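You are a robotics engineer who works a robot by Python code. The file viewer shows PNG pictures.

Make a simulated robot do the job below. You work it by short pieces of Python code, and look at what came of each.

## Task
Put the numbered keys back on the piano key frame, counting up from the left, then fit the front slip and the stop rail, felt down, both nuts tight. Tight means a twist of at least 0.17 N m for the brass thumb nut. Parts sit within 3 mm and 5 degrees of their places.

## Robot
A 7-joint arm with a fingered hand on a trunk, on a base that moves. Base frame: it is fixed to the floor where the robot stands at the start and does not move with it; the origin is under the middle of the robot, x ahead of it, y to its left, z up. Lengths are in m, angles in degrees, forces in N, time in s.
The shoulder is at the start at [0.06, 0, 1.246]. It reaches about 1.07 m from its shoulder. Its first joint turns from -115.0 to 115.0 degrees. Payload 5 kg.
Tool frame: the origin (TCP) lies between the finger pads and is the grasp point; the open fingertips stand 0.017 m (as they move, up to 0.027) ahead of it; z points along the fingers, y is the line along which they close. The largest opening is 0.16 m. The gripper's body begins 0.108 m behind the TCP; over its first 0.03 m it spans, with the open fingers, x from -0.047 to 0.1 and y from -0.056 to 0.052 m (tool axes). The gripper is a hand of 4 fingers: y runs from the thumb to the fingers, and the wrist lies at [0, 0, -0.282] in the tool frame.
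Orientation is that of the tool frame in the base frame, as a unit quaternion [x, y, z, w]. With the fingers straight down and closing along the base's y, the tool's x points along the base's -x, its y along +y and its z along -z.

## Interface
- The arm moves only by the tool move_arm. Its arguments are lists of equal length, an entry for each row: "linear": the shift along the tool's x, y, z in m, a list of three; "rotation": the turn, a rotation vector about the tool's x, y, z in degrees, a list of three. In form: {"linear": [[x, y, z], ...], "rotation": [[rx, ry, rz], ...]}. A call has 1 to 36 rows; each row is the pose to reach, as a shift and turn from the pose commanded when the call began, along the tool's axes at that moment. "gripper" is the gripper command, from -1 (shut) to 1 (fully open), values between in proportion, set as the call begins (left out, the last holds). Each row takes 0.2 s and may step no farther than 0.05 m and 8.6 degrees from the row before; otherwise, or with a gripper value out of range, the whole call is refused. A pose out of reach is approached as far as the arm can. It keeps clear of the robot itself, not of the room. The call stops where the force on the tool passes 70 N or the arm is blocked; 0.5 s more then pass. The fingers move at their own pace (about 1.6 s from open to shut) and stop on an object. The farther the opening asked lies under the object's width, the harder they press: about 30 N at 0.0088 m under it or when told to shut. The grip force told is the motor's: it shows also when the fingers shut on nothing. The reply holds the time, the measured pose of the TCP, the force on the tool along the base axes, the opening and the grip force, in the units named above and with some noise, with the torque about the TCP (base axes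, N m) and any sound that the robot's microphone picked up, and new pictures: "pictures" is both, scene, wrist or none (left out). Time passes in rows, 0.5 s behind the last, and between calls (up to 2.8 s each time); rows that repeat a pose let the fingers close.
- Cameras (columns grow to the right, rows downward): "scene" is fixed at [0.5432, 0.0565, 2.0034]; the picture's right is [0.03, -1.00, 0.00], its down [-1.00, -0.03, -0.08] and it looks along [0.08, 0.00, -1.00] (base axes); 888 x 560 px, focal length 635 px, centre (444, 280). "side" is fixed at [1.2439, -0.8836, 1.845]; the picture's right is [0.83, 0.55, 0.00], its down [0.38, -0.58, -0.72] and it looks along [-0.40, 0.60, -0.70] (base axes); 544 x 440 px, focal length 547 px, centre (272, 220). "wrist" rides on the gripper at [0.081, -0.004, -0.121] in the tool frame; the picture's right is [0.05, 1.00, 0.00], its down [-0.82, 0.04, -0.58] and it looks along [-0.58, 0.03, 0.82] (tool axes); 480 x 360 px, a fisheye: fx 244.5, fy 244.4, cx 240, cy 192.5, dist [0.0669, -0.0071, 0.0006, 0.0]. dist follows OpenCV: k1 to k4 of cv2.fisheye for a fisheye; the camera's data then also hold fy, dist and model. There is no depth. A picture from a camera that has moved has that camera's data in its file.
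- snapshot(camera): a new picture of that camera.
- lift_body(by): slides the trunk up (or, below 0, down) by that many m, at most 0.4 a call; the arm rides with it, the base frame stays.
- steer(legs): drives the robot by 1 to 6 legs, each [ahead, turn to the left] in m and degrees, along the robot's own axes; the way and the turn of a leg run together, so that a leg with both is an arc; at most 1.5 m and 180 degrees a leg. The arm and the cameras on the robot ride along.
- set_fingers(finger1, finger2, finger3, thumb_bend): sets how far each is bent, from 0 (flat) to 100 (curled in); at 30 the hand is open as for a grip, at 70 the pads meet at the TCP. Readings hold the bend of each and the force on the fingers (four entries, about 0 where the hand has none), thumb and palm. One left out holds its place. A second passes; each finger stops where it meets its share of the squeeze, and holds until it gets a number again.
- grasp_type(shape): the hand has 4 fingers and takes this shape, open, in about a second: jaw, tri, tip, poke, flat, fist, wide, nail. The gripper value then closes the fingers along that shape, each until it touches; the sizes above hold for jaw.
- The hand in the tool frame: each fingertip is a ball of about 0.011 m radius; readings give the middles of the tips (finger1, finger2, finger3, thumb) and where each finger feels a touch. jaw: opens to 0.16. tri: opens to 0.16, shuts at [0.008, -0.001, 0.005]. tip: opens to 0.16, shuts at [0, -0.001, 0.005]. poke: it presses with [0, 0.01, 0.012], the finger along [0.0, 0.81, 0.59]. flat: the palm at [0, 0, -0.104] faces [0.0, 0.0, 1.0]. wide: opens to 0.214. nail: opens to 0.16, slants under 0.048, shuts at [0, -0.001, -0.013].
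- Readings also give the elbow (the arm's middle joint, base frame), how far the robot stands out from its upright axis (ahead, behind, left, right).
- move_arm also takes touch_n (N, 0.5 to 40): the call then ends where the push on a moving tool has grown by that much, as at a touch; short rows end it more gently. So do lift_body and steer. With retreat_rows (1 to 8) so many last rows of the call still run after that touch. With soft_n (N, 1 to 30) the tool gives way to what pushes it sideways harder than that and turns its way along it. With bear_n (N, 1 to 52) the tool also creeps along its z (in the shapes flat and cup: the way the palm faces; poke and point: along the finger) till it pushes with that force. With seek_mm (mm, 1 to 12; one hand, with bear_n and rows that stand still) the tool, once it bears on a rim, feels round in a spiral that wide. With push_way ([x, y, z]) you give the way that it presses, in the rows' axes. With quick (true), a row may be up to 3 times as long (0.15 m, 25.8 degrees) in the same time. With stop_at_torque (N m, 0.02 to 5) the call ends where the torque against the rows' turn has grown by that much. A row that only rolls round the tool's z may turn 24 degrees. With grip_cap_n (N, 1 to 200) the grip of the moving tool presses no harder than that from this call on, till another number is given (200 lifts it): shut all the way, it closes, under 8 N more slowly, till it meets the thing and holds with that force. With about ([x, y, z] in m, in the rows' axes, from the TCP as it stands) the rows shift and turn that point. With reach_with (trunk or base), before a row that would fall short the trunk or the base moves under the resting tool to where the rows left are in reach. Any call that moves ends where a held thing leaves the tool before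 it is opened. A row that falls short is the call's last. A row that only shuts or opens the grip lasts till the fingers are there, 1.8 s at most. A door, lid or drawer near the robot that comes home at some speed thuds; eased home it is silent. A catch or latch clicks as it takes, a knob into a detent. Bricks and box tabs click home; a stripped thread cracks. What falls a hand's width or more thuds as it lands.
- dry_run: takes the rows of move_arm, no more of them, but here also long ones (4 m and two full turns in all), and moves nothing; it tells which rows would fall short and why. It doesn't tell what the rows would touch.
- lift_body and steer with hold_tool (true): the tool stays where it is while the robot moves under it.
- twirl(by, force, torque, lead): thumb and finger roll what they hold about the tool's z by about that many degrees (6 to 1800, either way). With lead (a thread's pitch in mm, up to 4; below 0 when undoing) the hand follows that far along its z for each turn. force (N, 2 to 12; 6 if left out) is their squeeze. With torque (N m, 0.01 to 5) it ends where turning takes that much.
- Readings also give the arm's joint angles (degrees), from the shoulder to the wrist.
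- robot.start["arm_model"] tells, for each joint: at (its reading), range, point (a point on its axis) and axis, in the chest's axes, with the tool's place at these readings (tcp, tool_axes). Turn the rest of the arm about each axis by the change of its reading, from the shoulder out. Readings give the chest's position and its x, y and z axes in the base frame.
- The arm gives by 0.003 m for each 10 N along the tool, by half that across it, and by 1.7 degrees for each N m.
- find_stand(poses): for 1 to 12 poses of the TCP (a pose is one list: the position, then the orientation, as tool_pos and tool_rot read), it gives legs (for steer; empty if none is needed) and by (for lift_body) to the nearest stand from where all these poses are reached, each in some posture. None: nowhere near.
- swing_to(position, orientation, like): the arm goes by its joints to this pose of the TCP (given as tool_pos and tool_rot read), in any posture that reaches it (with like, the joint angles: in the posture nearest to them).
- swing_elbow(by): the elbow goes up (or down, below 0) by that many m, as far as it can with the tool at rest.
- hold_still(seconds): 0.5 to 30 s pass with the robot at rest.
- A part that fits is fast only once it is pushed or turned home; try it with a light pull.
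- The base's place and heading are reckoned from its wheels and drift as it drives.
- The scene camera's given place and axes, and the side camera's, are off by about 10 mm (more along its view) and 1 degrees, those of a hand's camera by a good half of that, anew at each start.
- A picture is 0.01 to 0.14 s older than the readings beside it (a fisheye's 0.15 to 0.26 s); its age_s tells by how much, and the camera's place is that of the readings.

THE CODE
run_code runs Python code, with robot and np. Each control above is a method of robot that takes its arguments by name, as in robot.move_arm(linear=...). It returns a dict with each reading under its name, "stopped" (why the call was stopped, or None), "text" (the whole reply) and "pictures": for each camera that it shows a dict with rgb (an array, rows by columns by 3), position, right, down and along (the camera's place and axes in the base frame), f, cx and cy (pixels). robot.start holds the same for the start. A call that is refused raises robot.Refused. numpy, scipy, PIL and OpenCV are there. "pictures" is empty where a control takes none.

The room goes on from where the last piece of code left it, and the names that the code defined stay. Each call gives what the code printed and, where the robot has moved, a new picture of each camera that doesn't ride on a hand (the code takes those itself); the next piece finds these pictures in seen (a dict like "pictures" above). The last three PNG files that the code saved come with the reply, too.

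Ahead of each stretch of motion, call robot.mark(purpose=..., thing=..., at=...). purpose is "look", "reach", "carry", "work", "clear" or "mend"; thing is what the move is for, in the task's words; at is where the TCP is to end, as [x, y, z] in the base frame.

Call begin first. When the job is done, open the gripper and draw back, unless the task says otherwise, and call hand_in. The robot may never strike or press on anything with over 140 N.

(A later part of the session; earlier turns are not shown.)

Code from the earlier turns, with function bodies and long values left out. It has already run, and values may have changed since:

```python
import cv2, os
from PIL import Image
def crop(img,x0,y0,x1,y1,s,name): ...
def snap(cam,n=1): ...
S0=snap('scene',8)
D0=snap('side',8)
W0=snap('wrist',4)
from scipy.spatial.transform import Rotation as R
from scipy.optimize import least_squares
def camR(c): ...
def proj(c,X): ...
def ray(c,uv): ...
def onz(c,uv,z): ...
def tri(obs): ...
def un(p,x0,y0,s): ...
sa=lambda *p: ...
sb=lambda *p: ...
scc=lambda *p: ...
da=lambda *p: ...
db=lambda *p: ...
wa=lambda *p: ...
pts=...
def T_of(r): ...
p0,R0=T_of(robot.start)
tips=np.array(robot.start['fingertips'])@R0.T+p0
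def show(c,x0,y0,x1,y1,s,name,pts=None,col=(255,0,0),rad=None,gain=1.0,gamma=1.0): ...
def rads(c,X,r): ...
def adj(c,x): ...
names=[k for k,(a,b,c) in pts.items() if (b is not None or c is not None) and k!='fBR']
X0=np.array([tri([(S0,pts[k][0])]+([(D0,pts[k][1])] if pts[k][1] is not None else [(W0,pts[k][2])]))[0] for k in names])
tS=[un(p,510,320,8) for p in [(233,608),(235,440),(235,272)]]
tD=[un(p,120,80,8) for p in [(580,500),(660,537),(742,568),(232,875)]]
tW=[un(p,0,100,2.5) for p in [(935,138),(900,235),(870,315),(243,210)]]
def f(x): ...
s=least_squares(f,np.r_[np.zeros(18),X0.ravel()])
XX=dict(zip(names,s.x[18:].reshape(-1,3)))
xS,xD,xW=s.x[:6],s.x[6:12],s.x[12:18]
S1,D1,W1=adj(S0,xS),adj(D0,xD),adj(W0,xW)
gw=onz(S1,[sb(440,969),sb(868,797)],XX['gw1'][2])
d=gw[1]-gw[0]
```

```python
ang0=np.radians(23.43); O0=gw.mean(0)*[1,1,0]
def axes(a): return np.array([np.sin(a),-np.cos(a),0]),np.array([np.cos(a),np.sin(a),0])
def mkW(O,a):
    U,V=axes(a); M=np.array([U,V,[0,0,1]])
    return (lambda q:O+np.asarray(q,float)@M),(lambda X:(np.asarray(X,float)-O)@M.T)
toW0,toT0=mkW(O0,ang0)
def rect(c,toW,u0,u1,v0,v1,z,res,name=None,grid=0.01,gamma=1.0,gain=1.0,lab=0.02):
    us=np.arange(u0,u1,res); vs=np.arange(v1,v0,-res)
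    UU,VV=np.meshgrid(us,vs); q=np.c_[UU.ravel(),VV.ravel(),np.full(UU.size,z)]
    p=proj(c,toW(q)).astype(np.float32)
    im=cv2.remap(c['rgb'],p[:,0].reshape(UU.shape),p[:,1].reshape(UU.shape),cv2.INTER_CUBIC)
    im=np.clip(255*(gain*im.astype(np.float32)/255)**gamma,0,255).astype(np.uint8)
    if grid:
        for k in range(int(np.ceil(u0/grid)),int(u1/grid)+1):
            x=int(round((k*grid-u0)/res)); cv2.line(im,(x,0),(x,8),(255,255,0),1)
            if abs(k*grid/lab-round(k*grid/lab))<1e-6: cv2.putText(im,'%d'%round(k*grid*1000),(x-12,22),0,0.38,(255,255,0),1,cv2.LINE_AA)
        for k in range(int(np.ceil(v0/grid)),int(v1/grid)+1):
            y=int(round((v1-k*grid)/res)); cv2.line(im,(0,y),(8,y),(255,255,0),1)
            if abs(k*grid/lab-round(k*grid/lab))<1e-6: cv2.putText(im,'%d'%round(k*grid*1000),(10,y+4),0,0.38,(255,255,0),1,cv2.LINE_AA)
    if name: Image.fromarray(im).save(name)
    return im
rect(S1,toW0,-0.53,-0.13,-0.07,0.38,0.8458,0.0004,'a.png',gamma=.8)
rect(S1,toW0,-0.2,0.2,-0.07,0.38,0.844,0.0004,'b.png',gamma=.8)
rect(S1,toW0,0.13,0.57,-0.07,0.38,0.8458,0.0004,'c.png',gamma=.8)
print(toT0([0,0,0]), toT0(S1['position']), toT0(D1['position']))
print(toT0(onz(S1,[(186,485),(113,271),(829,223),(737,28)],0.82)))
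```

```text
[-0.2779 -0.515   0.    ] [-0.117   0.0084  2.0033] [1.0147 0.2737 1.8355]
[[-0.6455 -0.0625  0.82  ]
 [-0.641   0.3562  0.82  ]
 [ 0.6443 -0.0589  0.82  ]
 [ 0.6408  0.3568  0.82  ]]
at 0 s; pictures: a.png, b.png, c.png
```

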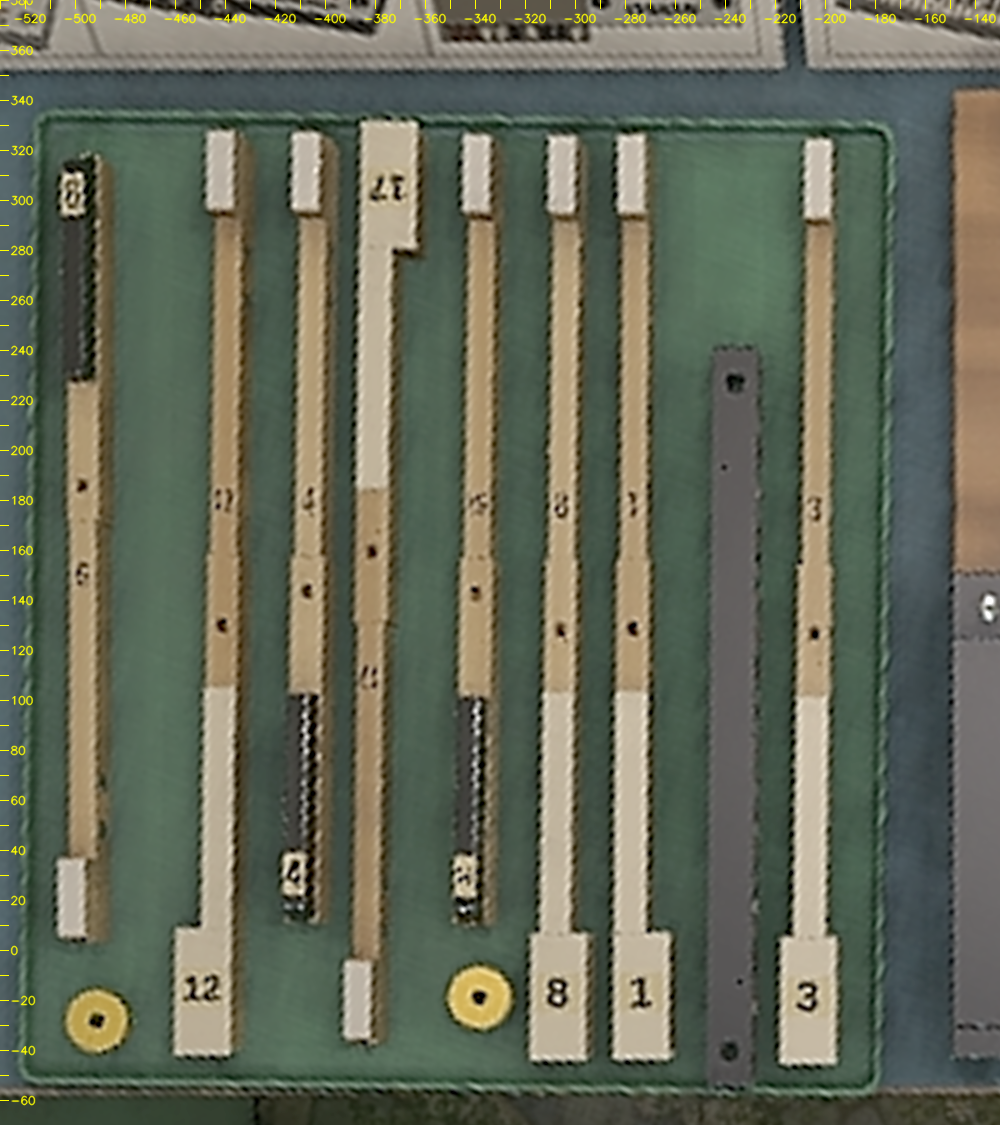

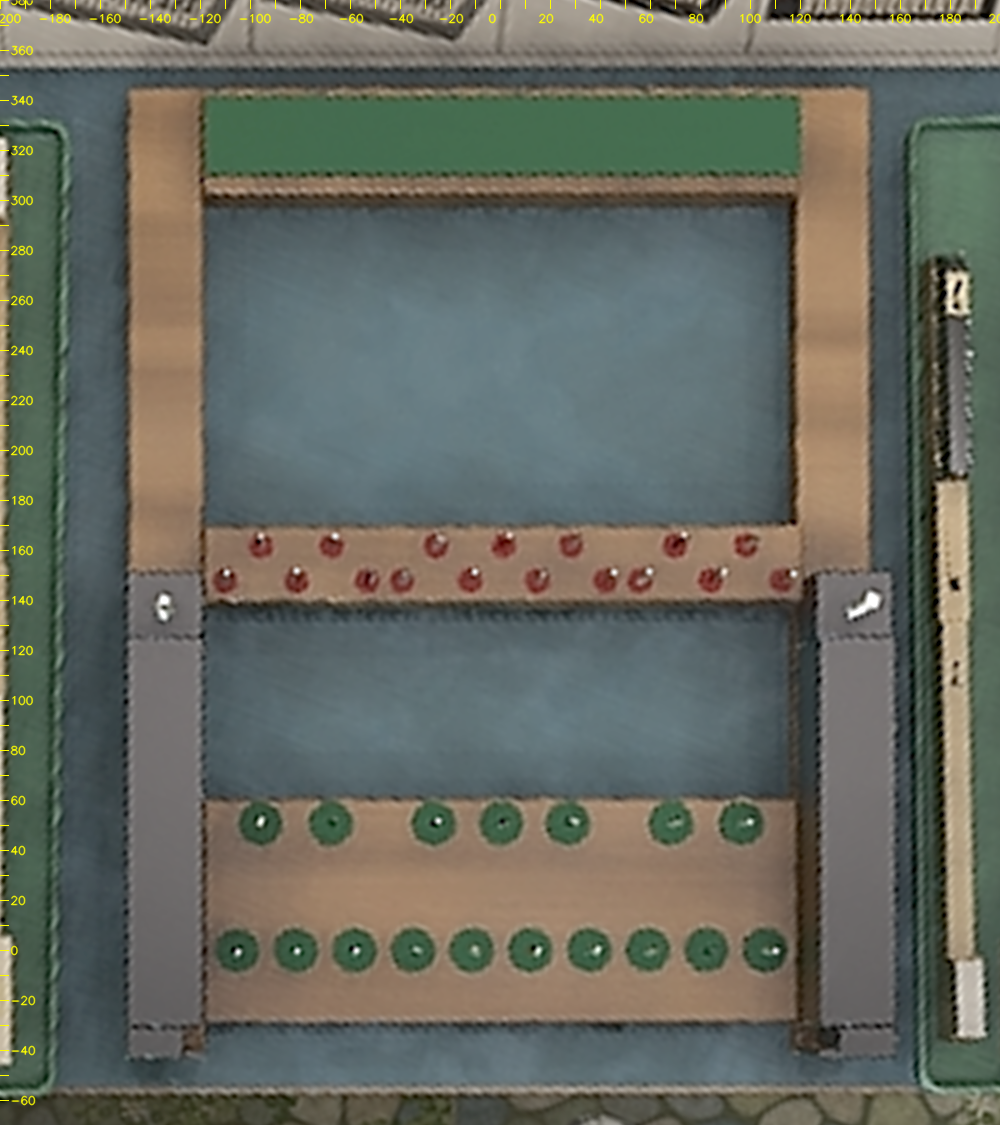

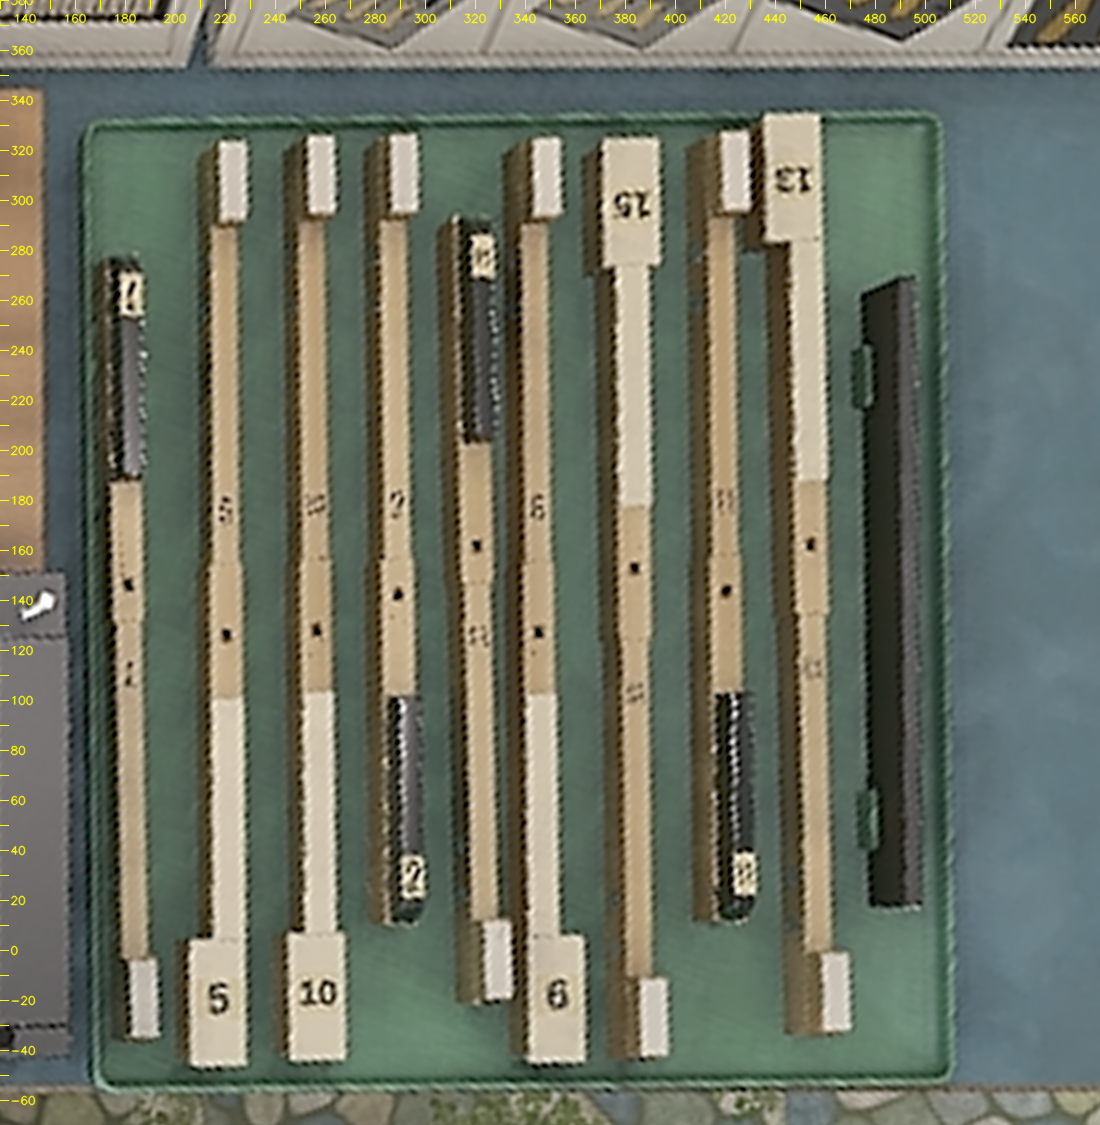

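```python
print('bench foot',toT0(onz(W1,[wa(650,200),wa(400,275),wa(950,95)],0.0)))
print('bench edge',toT0(onz(W1,[wa(650,345),wa(900,262)],0.82)))
AM=robot.start['arm_model']
def fk(q):
    Rm=np.eye(3); t=np.zeros(3); P=[]
    for i in range(7):
        a=np.array(AM['axis'][i],float); a/=np.linalg.norm(a); p=np.array(AM['point'][i])
        P.append(Rm@p+t)
        Ri=R.from_rotvec(a*np.radians(q[i]-AM['at'][i])).as_matrix()
        t=t+Rm@(p-Ri@p); Rm=Rm@Ri
    return Rm@np.array(AM['tcp'])+t, Rm@np.array(AM['tool_axes']).T, np.array(P)
print(fk(AM['at'])[0], [np.linalg.norm(np.array(AM['point'][a])-AM['point'][b]) for a,b in((1,3),(3,5))])
def Rdown(yaw):   # tool x along heading yaw (deg, base), z down
    a=np.radians(yaw); x=np.array([np.cos(a),np.sin(a),0]); z=np.array([0,0,-1.]); return np.array([x,np.cross(z,x),z]).T
def pose7(p,Rm): return list(map(float,p))+list(map(float,R.from_matrix(Rm).as_quat()))
ps=[pose7(toW0(q),Rdown(23.4)) for q in [(-.497,.17,.85),(.482,.14,.86),(.454,.15,.85),(-.49,-.03,.84),(0,-.035,.87),(0,.17,.95)]]
print(robot.find_stand(poses=ps)['text'])
show(W0,100,0,480,180,3,'a.png',gamma=.6)
show(S0,250,360,700,560,2.5,'b.png',gamma=.7)
show(D0,0,0,270,380,3,'c.png',gamma=.7)
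```

```text
bench foot [[ 0.0119 -0.0077  0.    ]
 [ 0.5209 -0.0531  0.    ]
 [-0.6166 -0.0469  0.    ]]
bench edge [[ 0.0638 -0.0601  0.82  ]
 [-0.1053 -0.0636  0.82  ]]
[ 0.498  -0.1748 -0.1872] [np.float64(0.38892890095748867), np.float64(0.3950741069723502)]
legs: [[0.0, -45.0], [0.3182, 0.0], [0.0, 45.0]]
by: -0.1
at 0 s; pictures: scene, side, a.png, b.png, c.png
```

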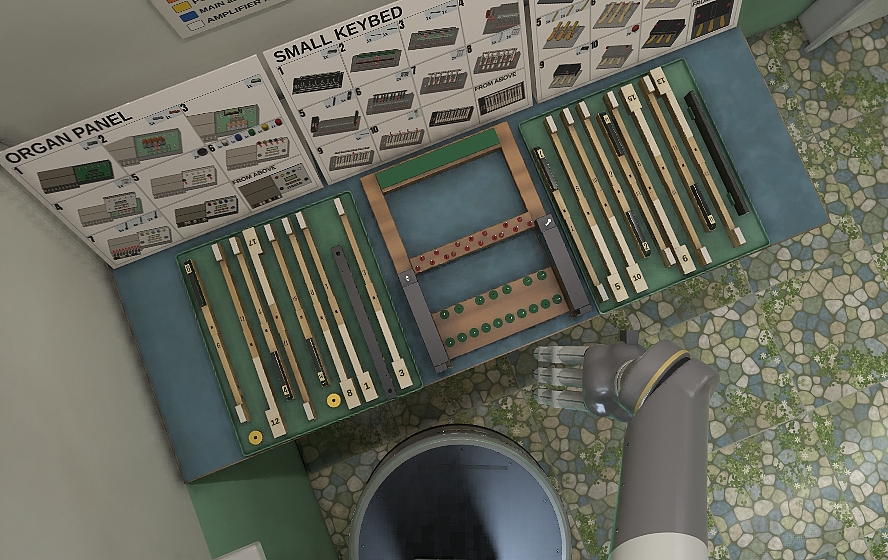

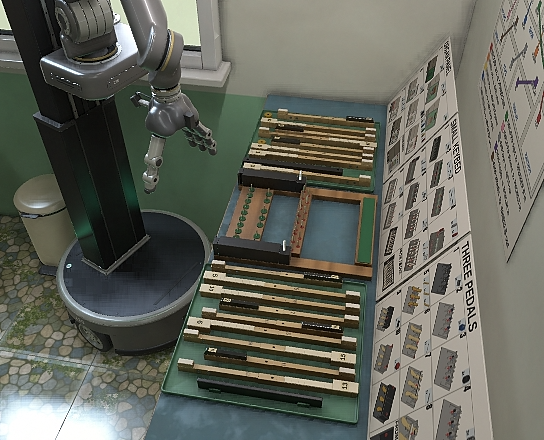

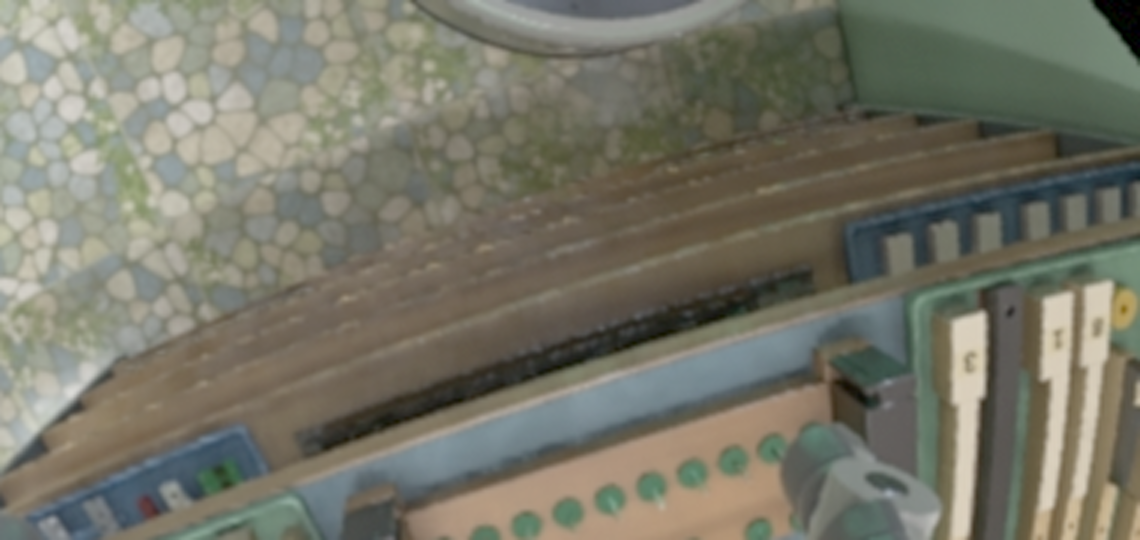

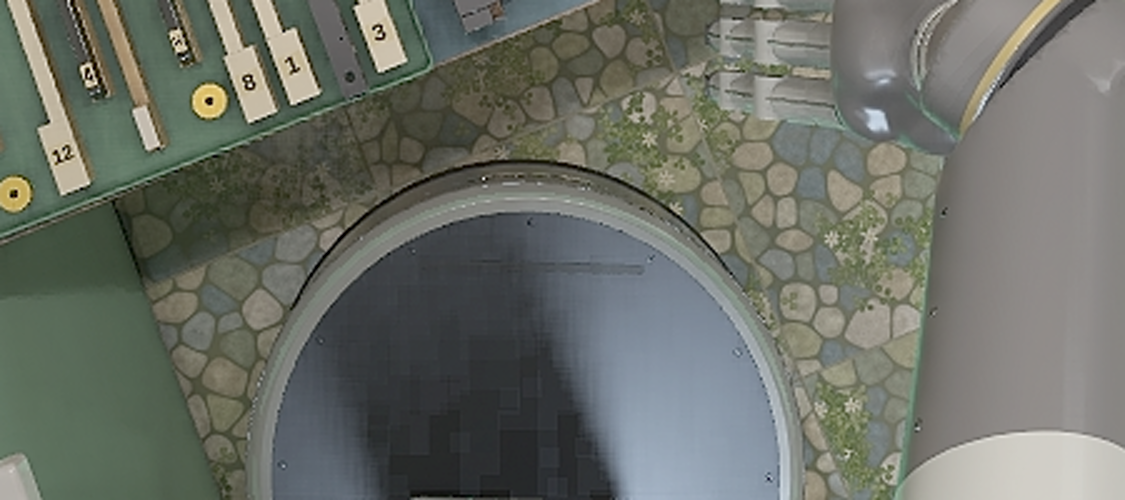

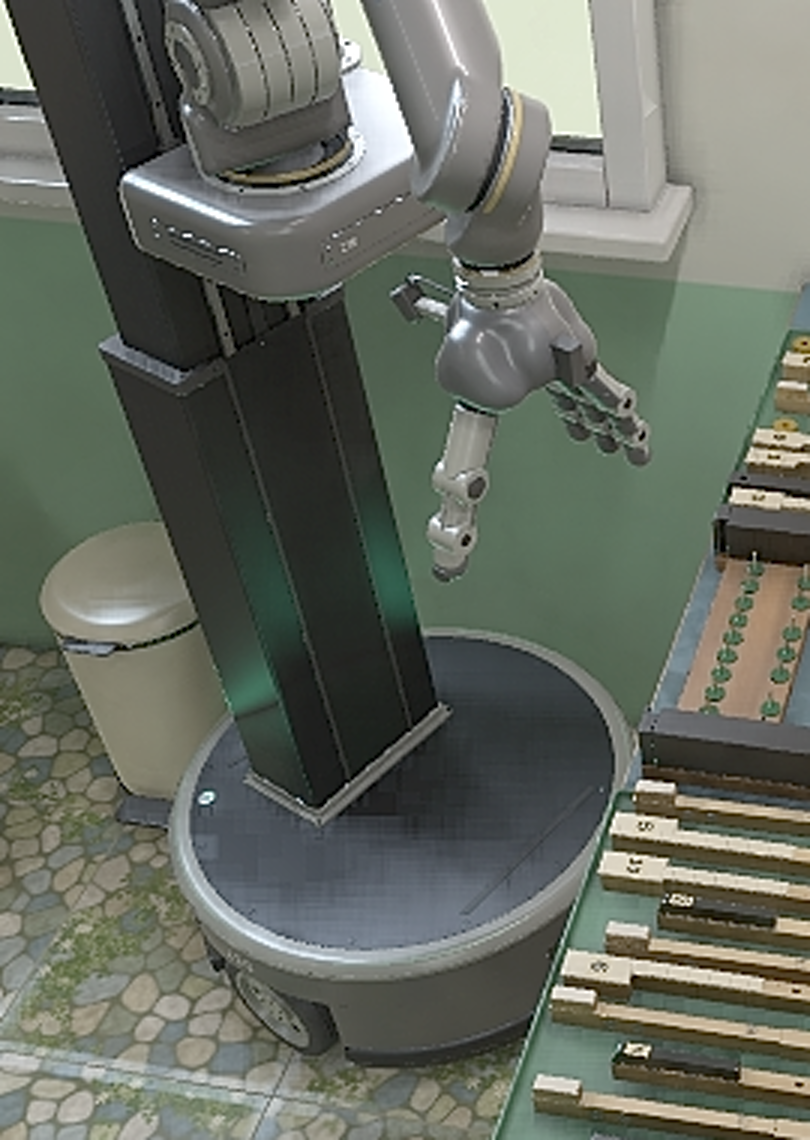

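```python
tgt=toW0([-0.01,-0.44,0]); h=np.degrees(np.arctan2(tgt[1],tgt[0])); dist=float(np.hypot(*tgt[:2])); print(tgt,h,dist)
endp=toW0([0.165,0.057,1.058])
robot.mark(purpose='reach',thing='keys in both trays and the key frame',at=[float(a) for a in endp])
r=robot.steer(legs=[[0,float(h)],[dist,0],[0,float(23.4-h)]])
print(r['text'])
LOG=[]
def look(tag,n=6,cams=('wrist','scene','side')):
    o={'tag':tag}
    for c in cams: 
        o[c]=snap(c,n if c=='wrist' else 2); o[c].pop('stack')
    LOG.append(o); return o
last=r
o=look('after drive'); o['r']=r
show(o['wrist'],0,0,480,360,2.5,'a.png')
print({a:b for a,b in o['wrist'].items() if a!='rgb'})
print(robot.snapshot(camera='wrist').keys())
```

```text
[ 0.1753 -0.216   0.    ] -50.92705852258495 0.2781861472554812
time_s: 7.5
tool_pos: [0.7047, -0.1667, 1.0581]
tool_rot: [-0.217, 0.976, -0.001, 0.0]
contact_force: [-0.2, -1.0, -0.4]
wrist_torque: [0.0, -0.01, 0.01]
grip_width: 0.1601
gripper_force: 0.0
shape: jaw
bend: [30.0, 30.0, 30.0, 30.0]
finger forces: [0.0, 0.1, 0.1, 0.0, 0.0, 0.0]
fingertips: [[0.03, 0.0901, 0.0065], [-0.0001, 0.0903, 0.0058], [-0.0295, 0.0904, 0.0065], [-0.0001, -0.0921, 0.0044]]
joint angles: [13.9, 20.3, -9.0, 116.0, -9.1, 51.3, -129.0]
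elbow: [0.403, -0.1666, 1.594]
trunk travel left (down, up): [-0.855, 0.135]
robot x, y, heading: [0.1787, -0.2201, 25.0]
stands out: [0.564, 0.302, 0.345, 0.345]
chest position: [0.1795, -0.2187, 1.2463]
chest axes: [[0.9054, 0.4246, -0.0001], [-0.4246, 0.9054, 0.0001], [0.0001, -0.0001, 1.0]]
{'position': array([ 0.6331, -0.2034,  1.1792]), 'right': array([-0.4713,  0.882 , -0.0009]), 'down': array([0.7201, 0.3855, 0.5769]), 'along': array([ 0.5092,  0.2712, -0.8168]), 'f': 244.5, 'cx': 240.0, 'cy': 192.5, 'fy': 244.4, 'dist': array([ 0.0669, -0.0071,  0.0006,  0.    ]), 'model': 'fisheye', 'age_s': 0.22}
dict_keys(['stopped', 'text', 'taken', 'pictures'])
at 7 s; pictures: scene, side, a.png
```

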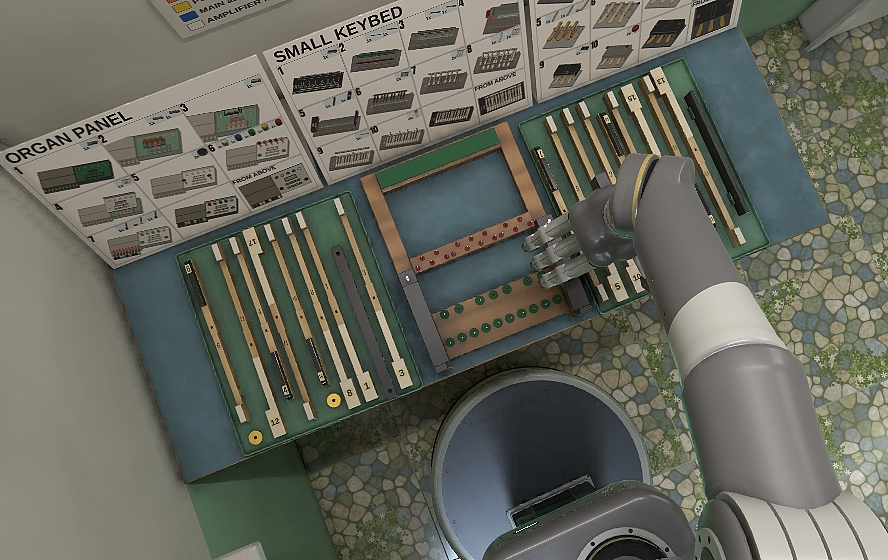

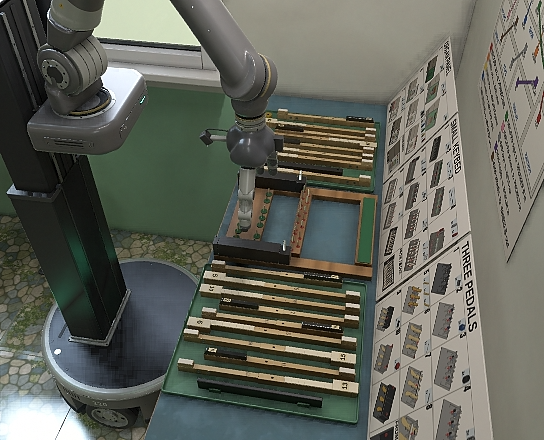

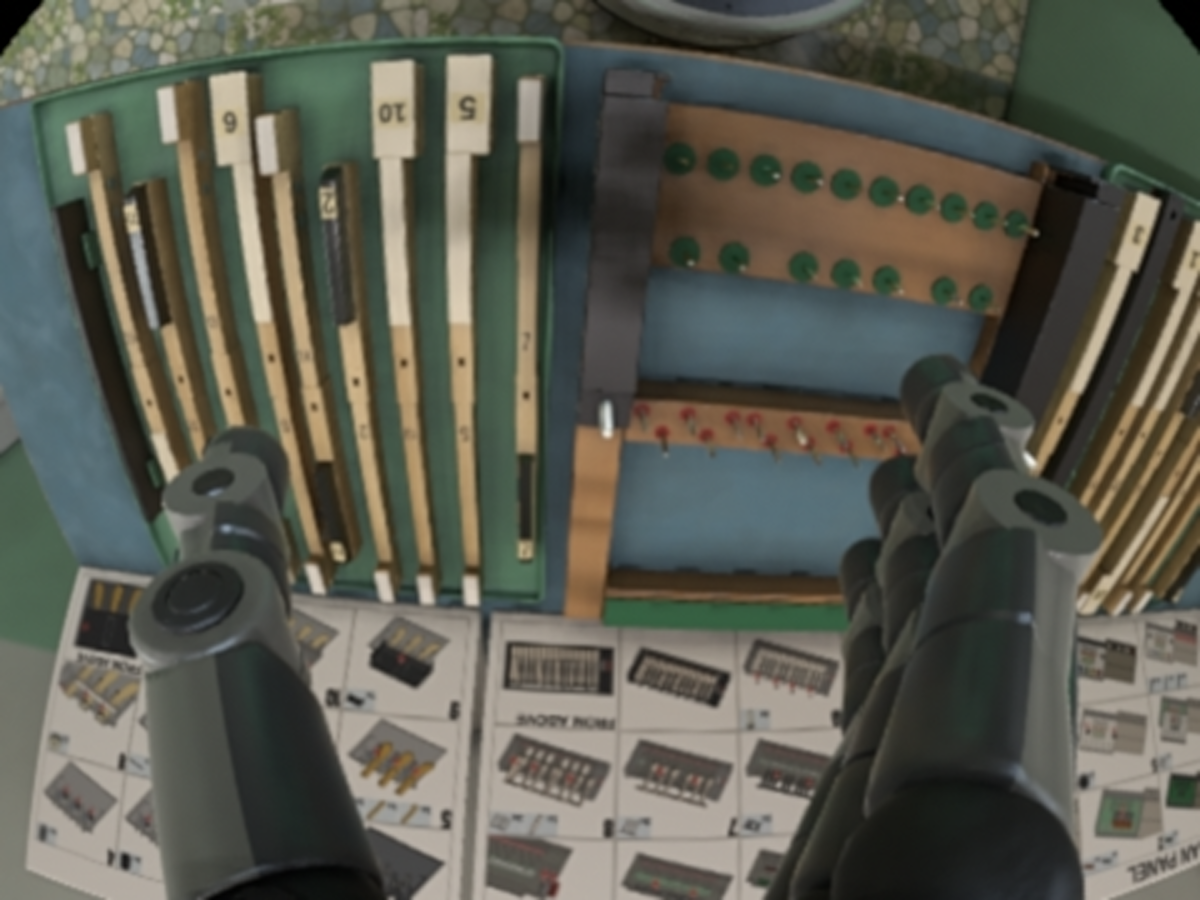

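```python
print(r['tool_rot'], r['tool_pos'])
ps=[robot.snapshot(camera='wrist') for i in range(5)]
for p in ps: print(p['taken'], p['pictures']['wrist']['position'], p['pictures']['wrist']['right'])
print(LOG[0]['wrist']['position'], W0['position'])
# nominal camera in tool frame from the start data
Rtc=R0.T@camR(W0); ptc=R0.T@(W0['position']-p0); print(Rtc,ptc)
p1,R1=T_of(r); print(R1.T@camR(LOG[0]['wrist']), R1.T@(LOG[0]['wrist']['position']-p1))
print(r['pictures'].keys())
print(robot.dry_run(linear=[[0,0,0.05]],rotation=[[0,0,0]]))
```

```text
[-0.217, 0.976, -0.001, 0.0] [0.7047, -0.1667, 1.0581]
 [ 0.6331 -0.2034  1.1792] [-0.4713  0.882  -0.0009]
 [ 0.6331 -0.2034  1.1792] [-0.4713  0.882  -0.0009]
 [ 0.6331 -0.2034  1.1792] [-0.4713  0.882  -0.0009]
 [ 0.6331 -0.2034  1.1792] [-0.4713  0.882  -0.0009]
 [ 0.6331 -0.2034  1.1792] [-0.4713  0.882  -0.0009]
[ 0.6331 -0.2034  1.1792] [ 0.4169 -0.1783  1.1802]
[[ 0.0516 -0.815  -0.5772]
 [ 0.9987  0.0418  0.0304]
 [-0.0007 -0.578   0.816 ]] [ 0.0804 -0.0035 -0.1218]
[[ 0.0532 -0.8154 -0.5765]
 [ 0.9986  0.0429  0.0315]
 [-0.001  -0.5774  0.8165]] [ 0.0805 -0.0031 -0.1211]
dict_keys(['scene'])
{'stopped': None, 'text': 'every row is in reach\nfingertips at the last pose, as now bent (base frame): [[0.639, -0.097, 1.002], [0.667, -0.084, 1.002], [0.694, -0.071, 1.002], [0.744, -0.249, 1.004]]', 'every row is in reach': '', 'fingertips at the last pose, as now bent (base frame)': [[0.639, -0.097, 1.002], [0.667, -0.084, 1.002], [0.694, -0.071, 1.002], [0.744, -0.249, 1.004]], 'pictures': {}}
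at 7 s; pictures: scene, side
```

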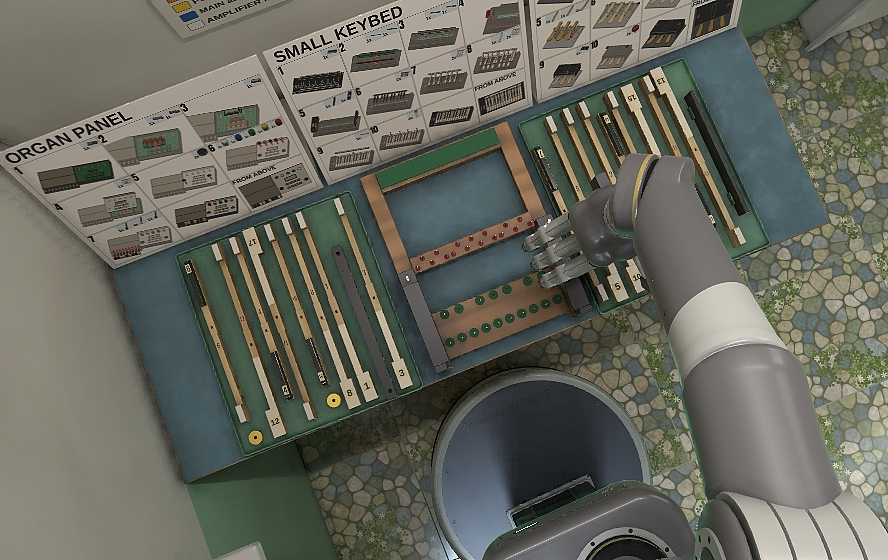

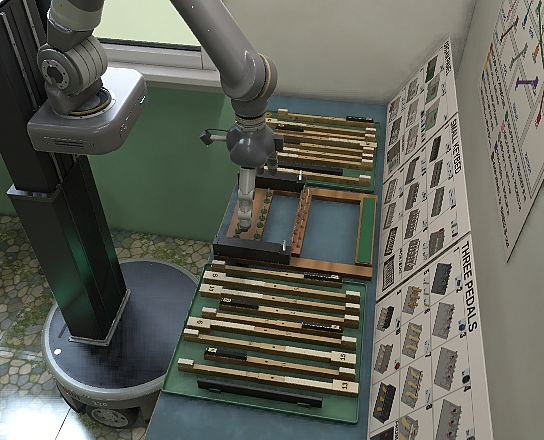

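```python
from scipy.spatial.transform import Slerp
from scipy.interpolate import CubicSpline
MOUNT=[]   # (R,p) of the nominal camera in the tool frame, one per reading
def add_mount(r,c):
    p,Rm=T_of(r); MOUNT.append((Rm.T@camR(c),Rm.T@(c['position']-p)))
add_mount(robot.start,W0); add_mount(last,LOG[0]['wrist'])
def mount():
    return R.from_matrix([m[0] for m in MOUNT]).mean().as_matrix(), np.mean([m[1] for m in MOUNT],0)
def tool_of(c):
    Rm,pm=mount(); Rt=camR(c)@Rm.T; return c['position']-Rt@pm, Rt
CMD=list(tool_of(LOG[0]['wrist']))
def gval(w): return float(np.clip(w/0.08-1,-1,1))
def brief(r):
    return 't=%.1f stop=%s F=%s T=%s w=%.4f gf=%.1f ff=%s'%(r['time_s'],r['stopped'],r['contact_force'],r['wrist_torque'],r['grip_width'],r['gripper_force'],r['finger forces'])
def send(poses,**kw):
    """poses: list of (p,R) in the base frame, one per row"""
    global last,CMD
    pc,Rc=CMD
    lin=[[float(a) for a in Rc.T@(p-pc)] for p,_ in poses]
    rot=[[float(a) for a in R.from_matrix(Rc.T@Rm).as_rotvec(degrees=True)] for _,Rm in poses]
    r=robot.move_arm(linear=lin,rotation=rot,pictures='wrist',**kw)
    last=r; c=r['pictures']['wrist']; add_mount(r,c)
    if r['stopped'] is None: CMD=[np.array(poses[-1][0]),poses[-1][1]]
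    else: CMD=list(tool_of(c)); print('STOPPED',r['stopped'])
    return r
def path(wps,vmax=0.2,wmax=38.,nmin=2,blend=0.03,start=None,ease=True):
    """rows through waypoints [(p,R),...] with rounded corners and an eased speed"""
    W=[tuple(start or CMD)]+[(np.array(p,float),Rm) for p,Rm in wps]
    P=np.array([w[0] for w in W]); Rs=R.from_matrix([w[1] for w in W])
    T=[0]
    for i in range(1,len(W)):
        T.append(T[-1]+max(np.linalg.norm(P[i]-P[i-1])/vmax,np.degrees((Rs[i-1].inv()*Rs[i]).magnitude())/wmax,1e-4))
    T=np.array(T); sl=Slerp(T,Rs)
    def pos(t):
        q=np.array([np.interp(t,T,P[:,k]) for k in range(3)])
        for i in range(1,len(W)-1):
            v0=(P[i]-P[i-1])/(T[i]-T[i-1]); v1=(P[i+1]-P[i])/(T[i+1]-T[i])
            b=min(blend/max(np.linalg.norm(v0),np.linalg.norm(v1),1e-6),(T[i]-T[i-1])/2,(T[i+1]-T[i])/2)
            d=b-abs(t-T[i])
            if d>0: q=q+(v1-v0)*d*d/(4*b)
        return q
    tt=T[-1]; ta=min(0.4,tt) if ease else 1e-6
    n=max(nmin,int(np.ceil((tt+ta)/0.2))); D=n*0.2; ta=min(ta,D/2); k=tt/(D-ta)
    def s(t): return k*(t*t/(2*ta) if t<ta else (t-ta/2 if t<D-ta else D-ta-(D-t)**2/(2*ta)))
    out=[]
    for i in range(1,n+1):
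        t=min(max(s(i*0.2),0),tt); out.append((pos(t),sl(t).as_matrix()))
    out[-1]=W[-1]
    return out
def look(tag,n=6,cams=('wrist','scene','side')):
    o={'tag':tag,'r':last,'cmd':(CMD[0].copy(),CMD[1].copy())}
    for c in cams:
        o[c]=snap(c,n if c=='wrist' else 2); o[c].pop('stack')
    LOG.append(o); return o
def err(o=None):
    c=(o or {}).get('wrist') or last['pictures']['wrist']; p,Rm=tool_of(c)
    return 'track err mm %s deg %s'%(np.round(CMD[1].T@(p-CMD[0])*1000,2),np.round(R.from_matrix(CMD[1].T@Rm).as_rotvec(degrees=True),2))
tg=toW0([0.0,0.085,0.965])
robot.mark(purpose='reach',thing='key 1',at=[float(a) for a in toW0([-0.277,0.19,0.84])])
r=send(path([(tg,Rdown(23.43+180))]),gripper=gval(0.018))
print(r['text']); o=look('over frame'); print(err(o))
show(o['wrist'],0,0,480,360,2.5,'a.png',gamma=.8)
q=proj(D1,tg)[0].astype(int); show(o['side'],q[0]-60,q[1]-80,q[0]+60,q[1]+40,8,'b.png',gamma=.7)
```

```text
time_s: 9.3
tool_pos: [0.6618, -0.0142, 0.9658]
tool_rot: [-0.202, 0.979, 0.001, 0.003]
contact_force: [1.2, -0.8, 0.6]
wrist_torque: [0.0, 0.04, -0.01]
grip_width: 0.06
gripper_force: 0.1
shape: jaw
bend: [59.0, 59.0, 59.0, 51.0]
finger forces: [0.0, 0.0, 0.0, 0.0, 0.0, 0.0]
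fingertips: [[0.0304, 0.0334, 0.0064], [-0.0001, 0.0322, 0.0055], [-0.0302, 0.033, 0.0059], [0.0004, -0.0503, 0.0045]]
joint angles: [-1.7, 29.5, -4.7, 119.3, -4.8, 36.0, -103.6]
elbow: [0.4363, -0.094, 1.5625]
joints allow a turn about the tool's z of: [360.0, -110.0]
trunk travel left (down, up): [-0.855, 0.135]
robot x, y, heading: [0.1787, -0.2201, 25.0]
stands out: [0.578, 0.302, 0.345, 0.345]
chest position: [0.1795, -0.2184, 1.2463]
chest axes: [[0.9059, 0.4235, -0.0002], [-0.4235, 0.9059, -0.0001], [0.0001, 0.0001, 1.0]]
track err mm [-1.76  1.09  0.78] deg [-0.   -0.31  0.15]
at 10 s; pictures: scene, side, a.png, b.png
```

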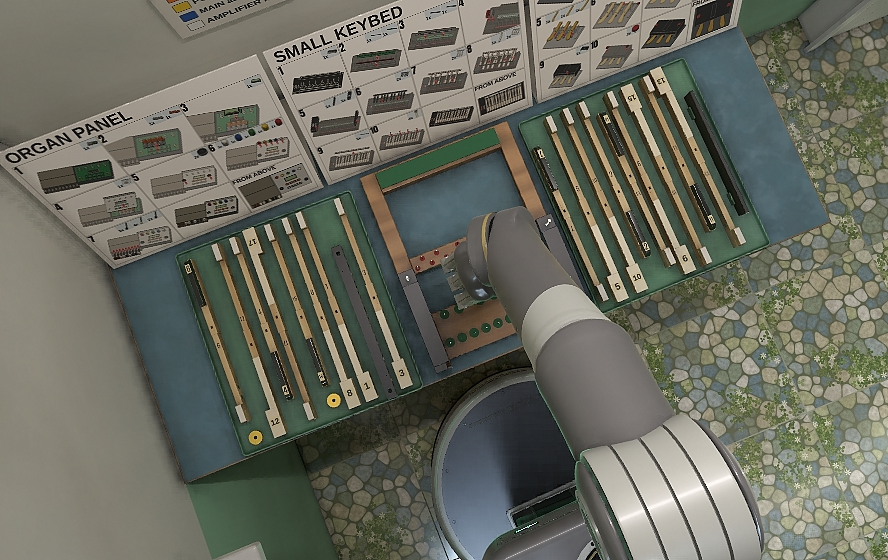

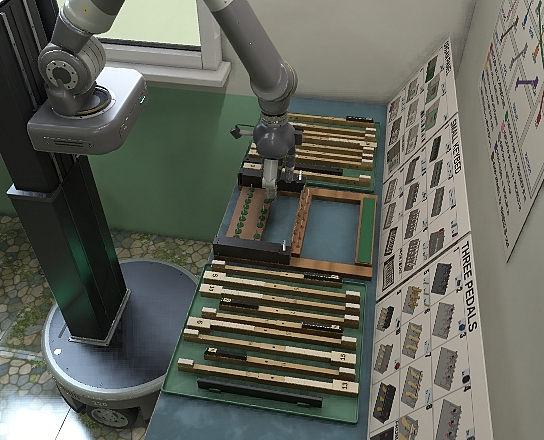

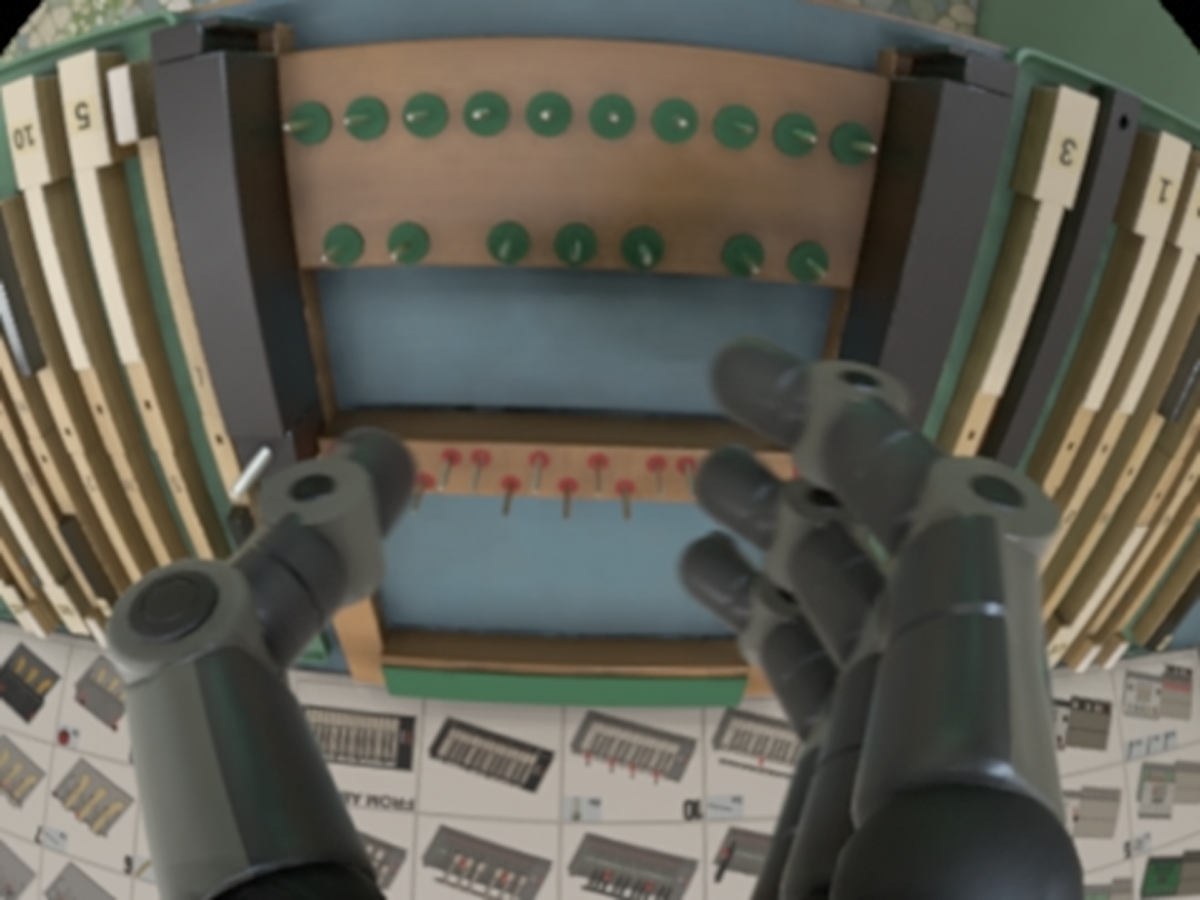

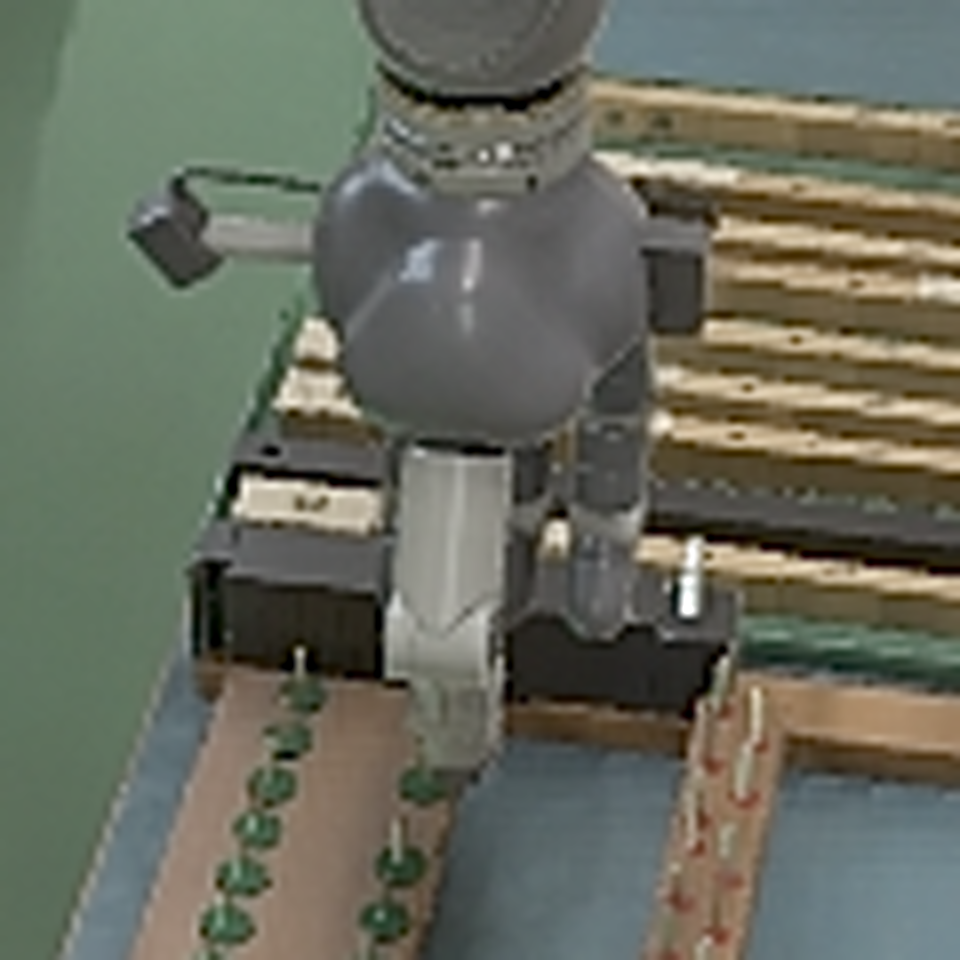

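```python
LOG.pop(); MOUNT.pop()
o=look('over frame',n=8); print(err(o))
show(o['wrist'],0,0,480,360,2.5,'a.png',gamma=.8)
show(o['wrist'],130,110,370,300,5,'b.png',gamma=.6)
print(seen.keys())
```

```text
track err mm [-1.98  0.76  1.51] deg [-0.01 -0.3   0.16]
dict_keys(['scene', 'side'])
at 10 s; pictures: a.png, b.png
```

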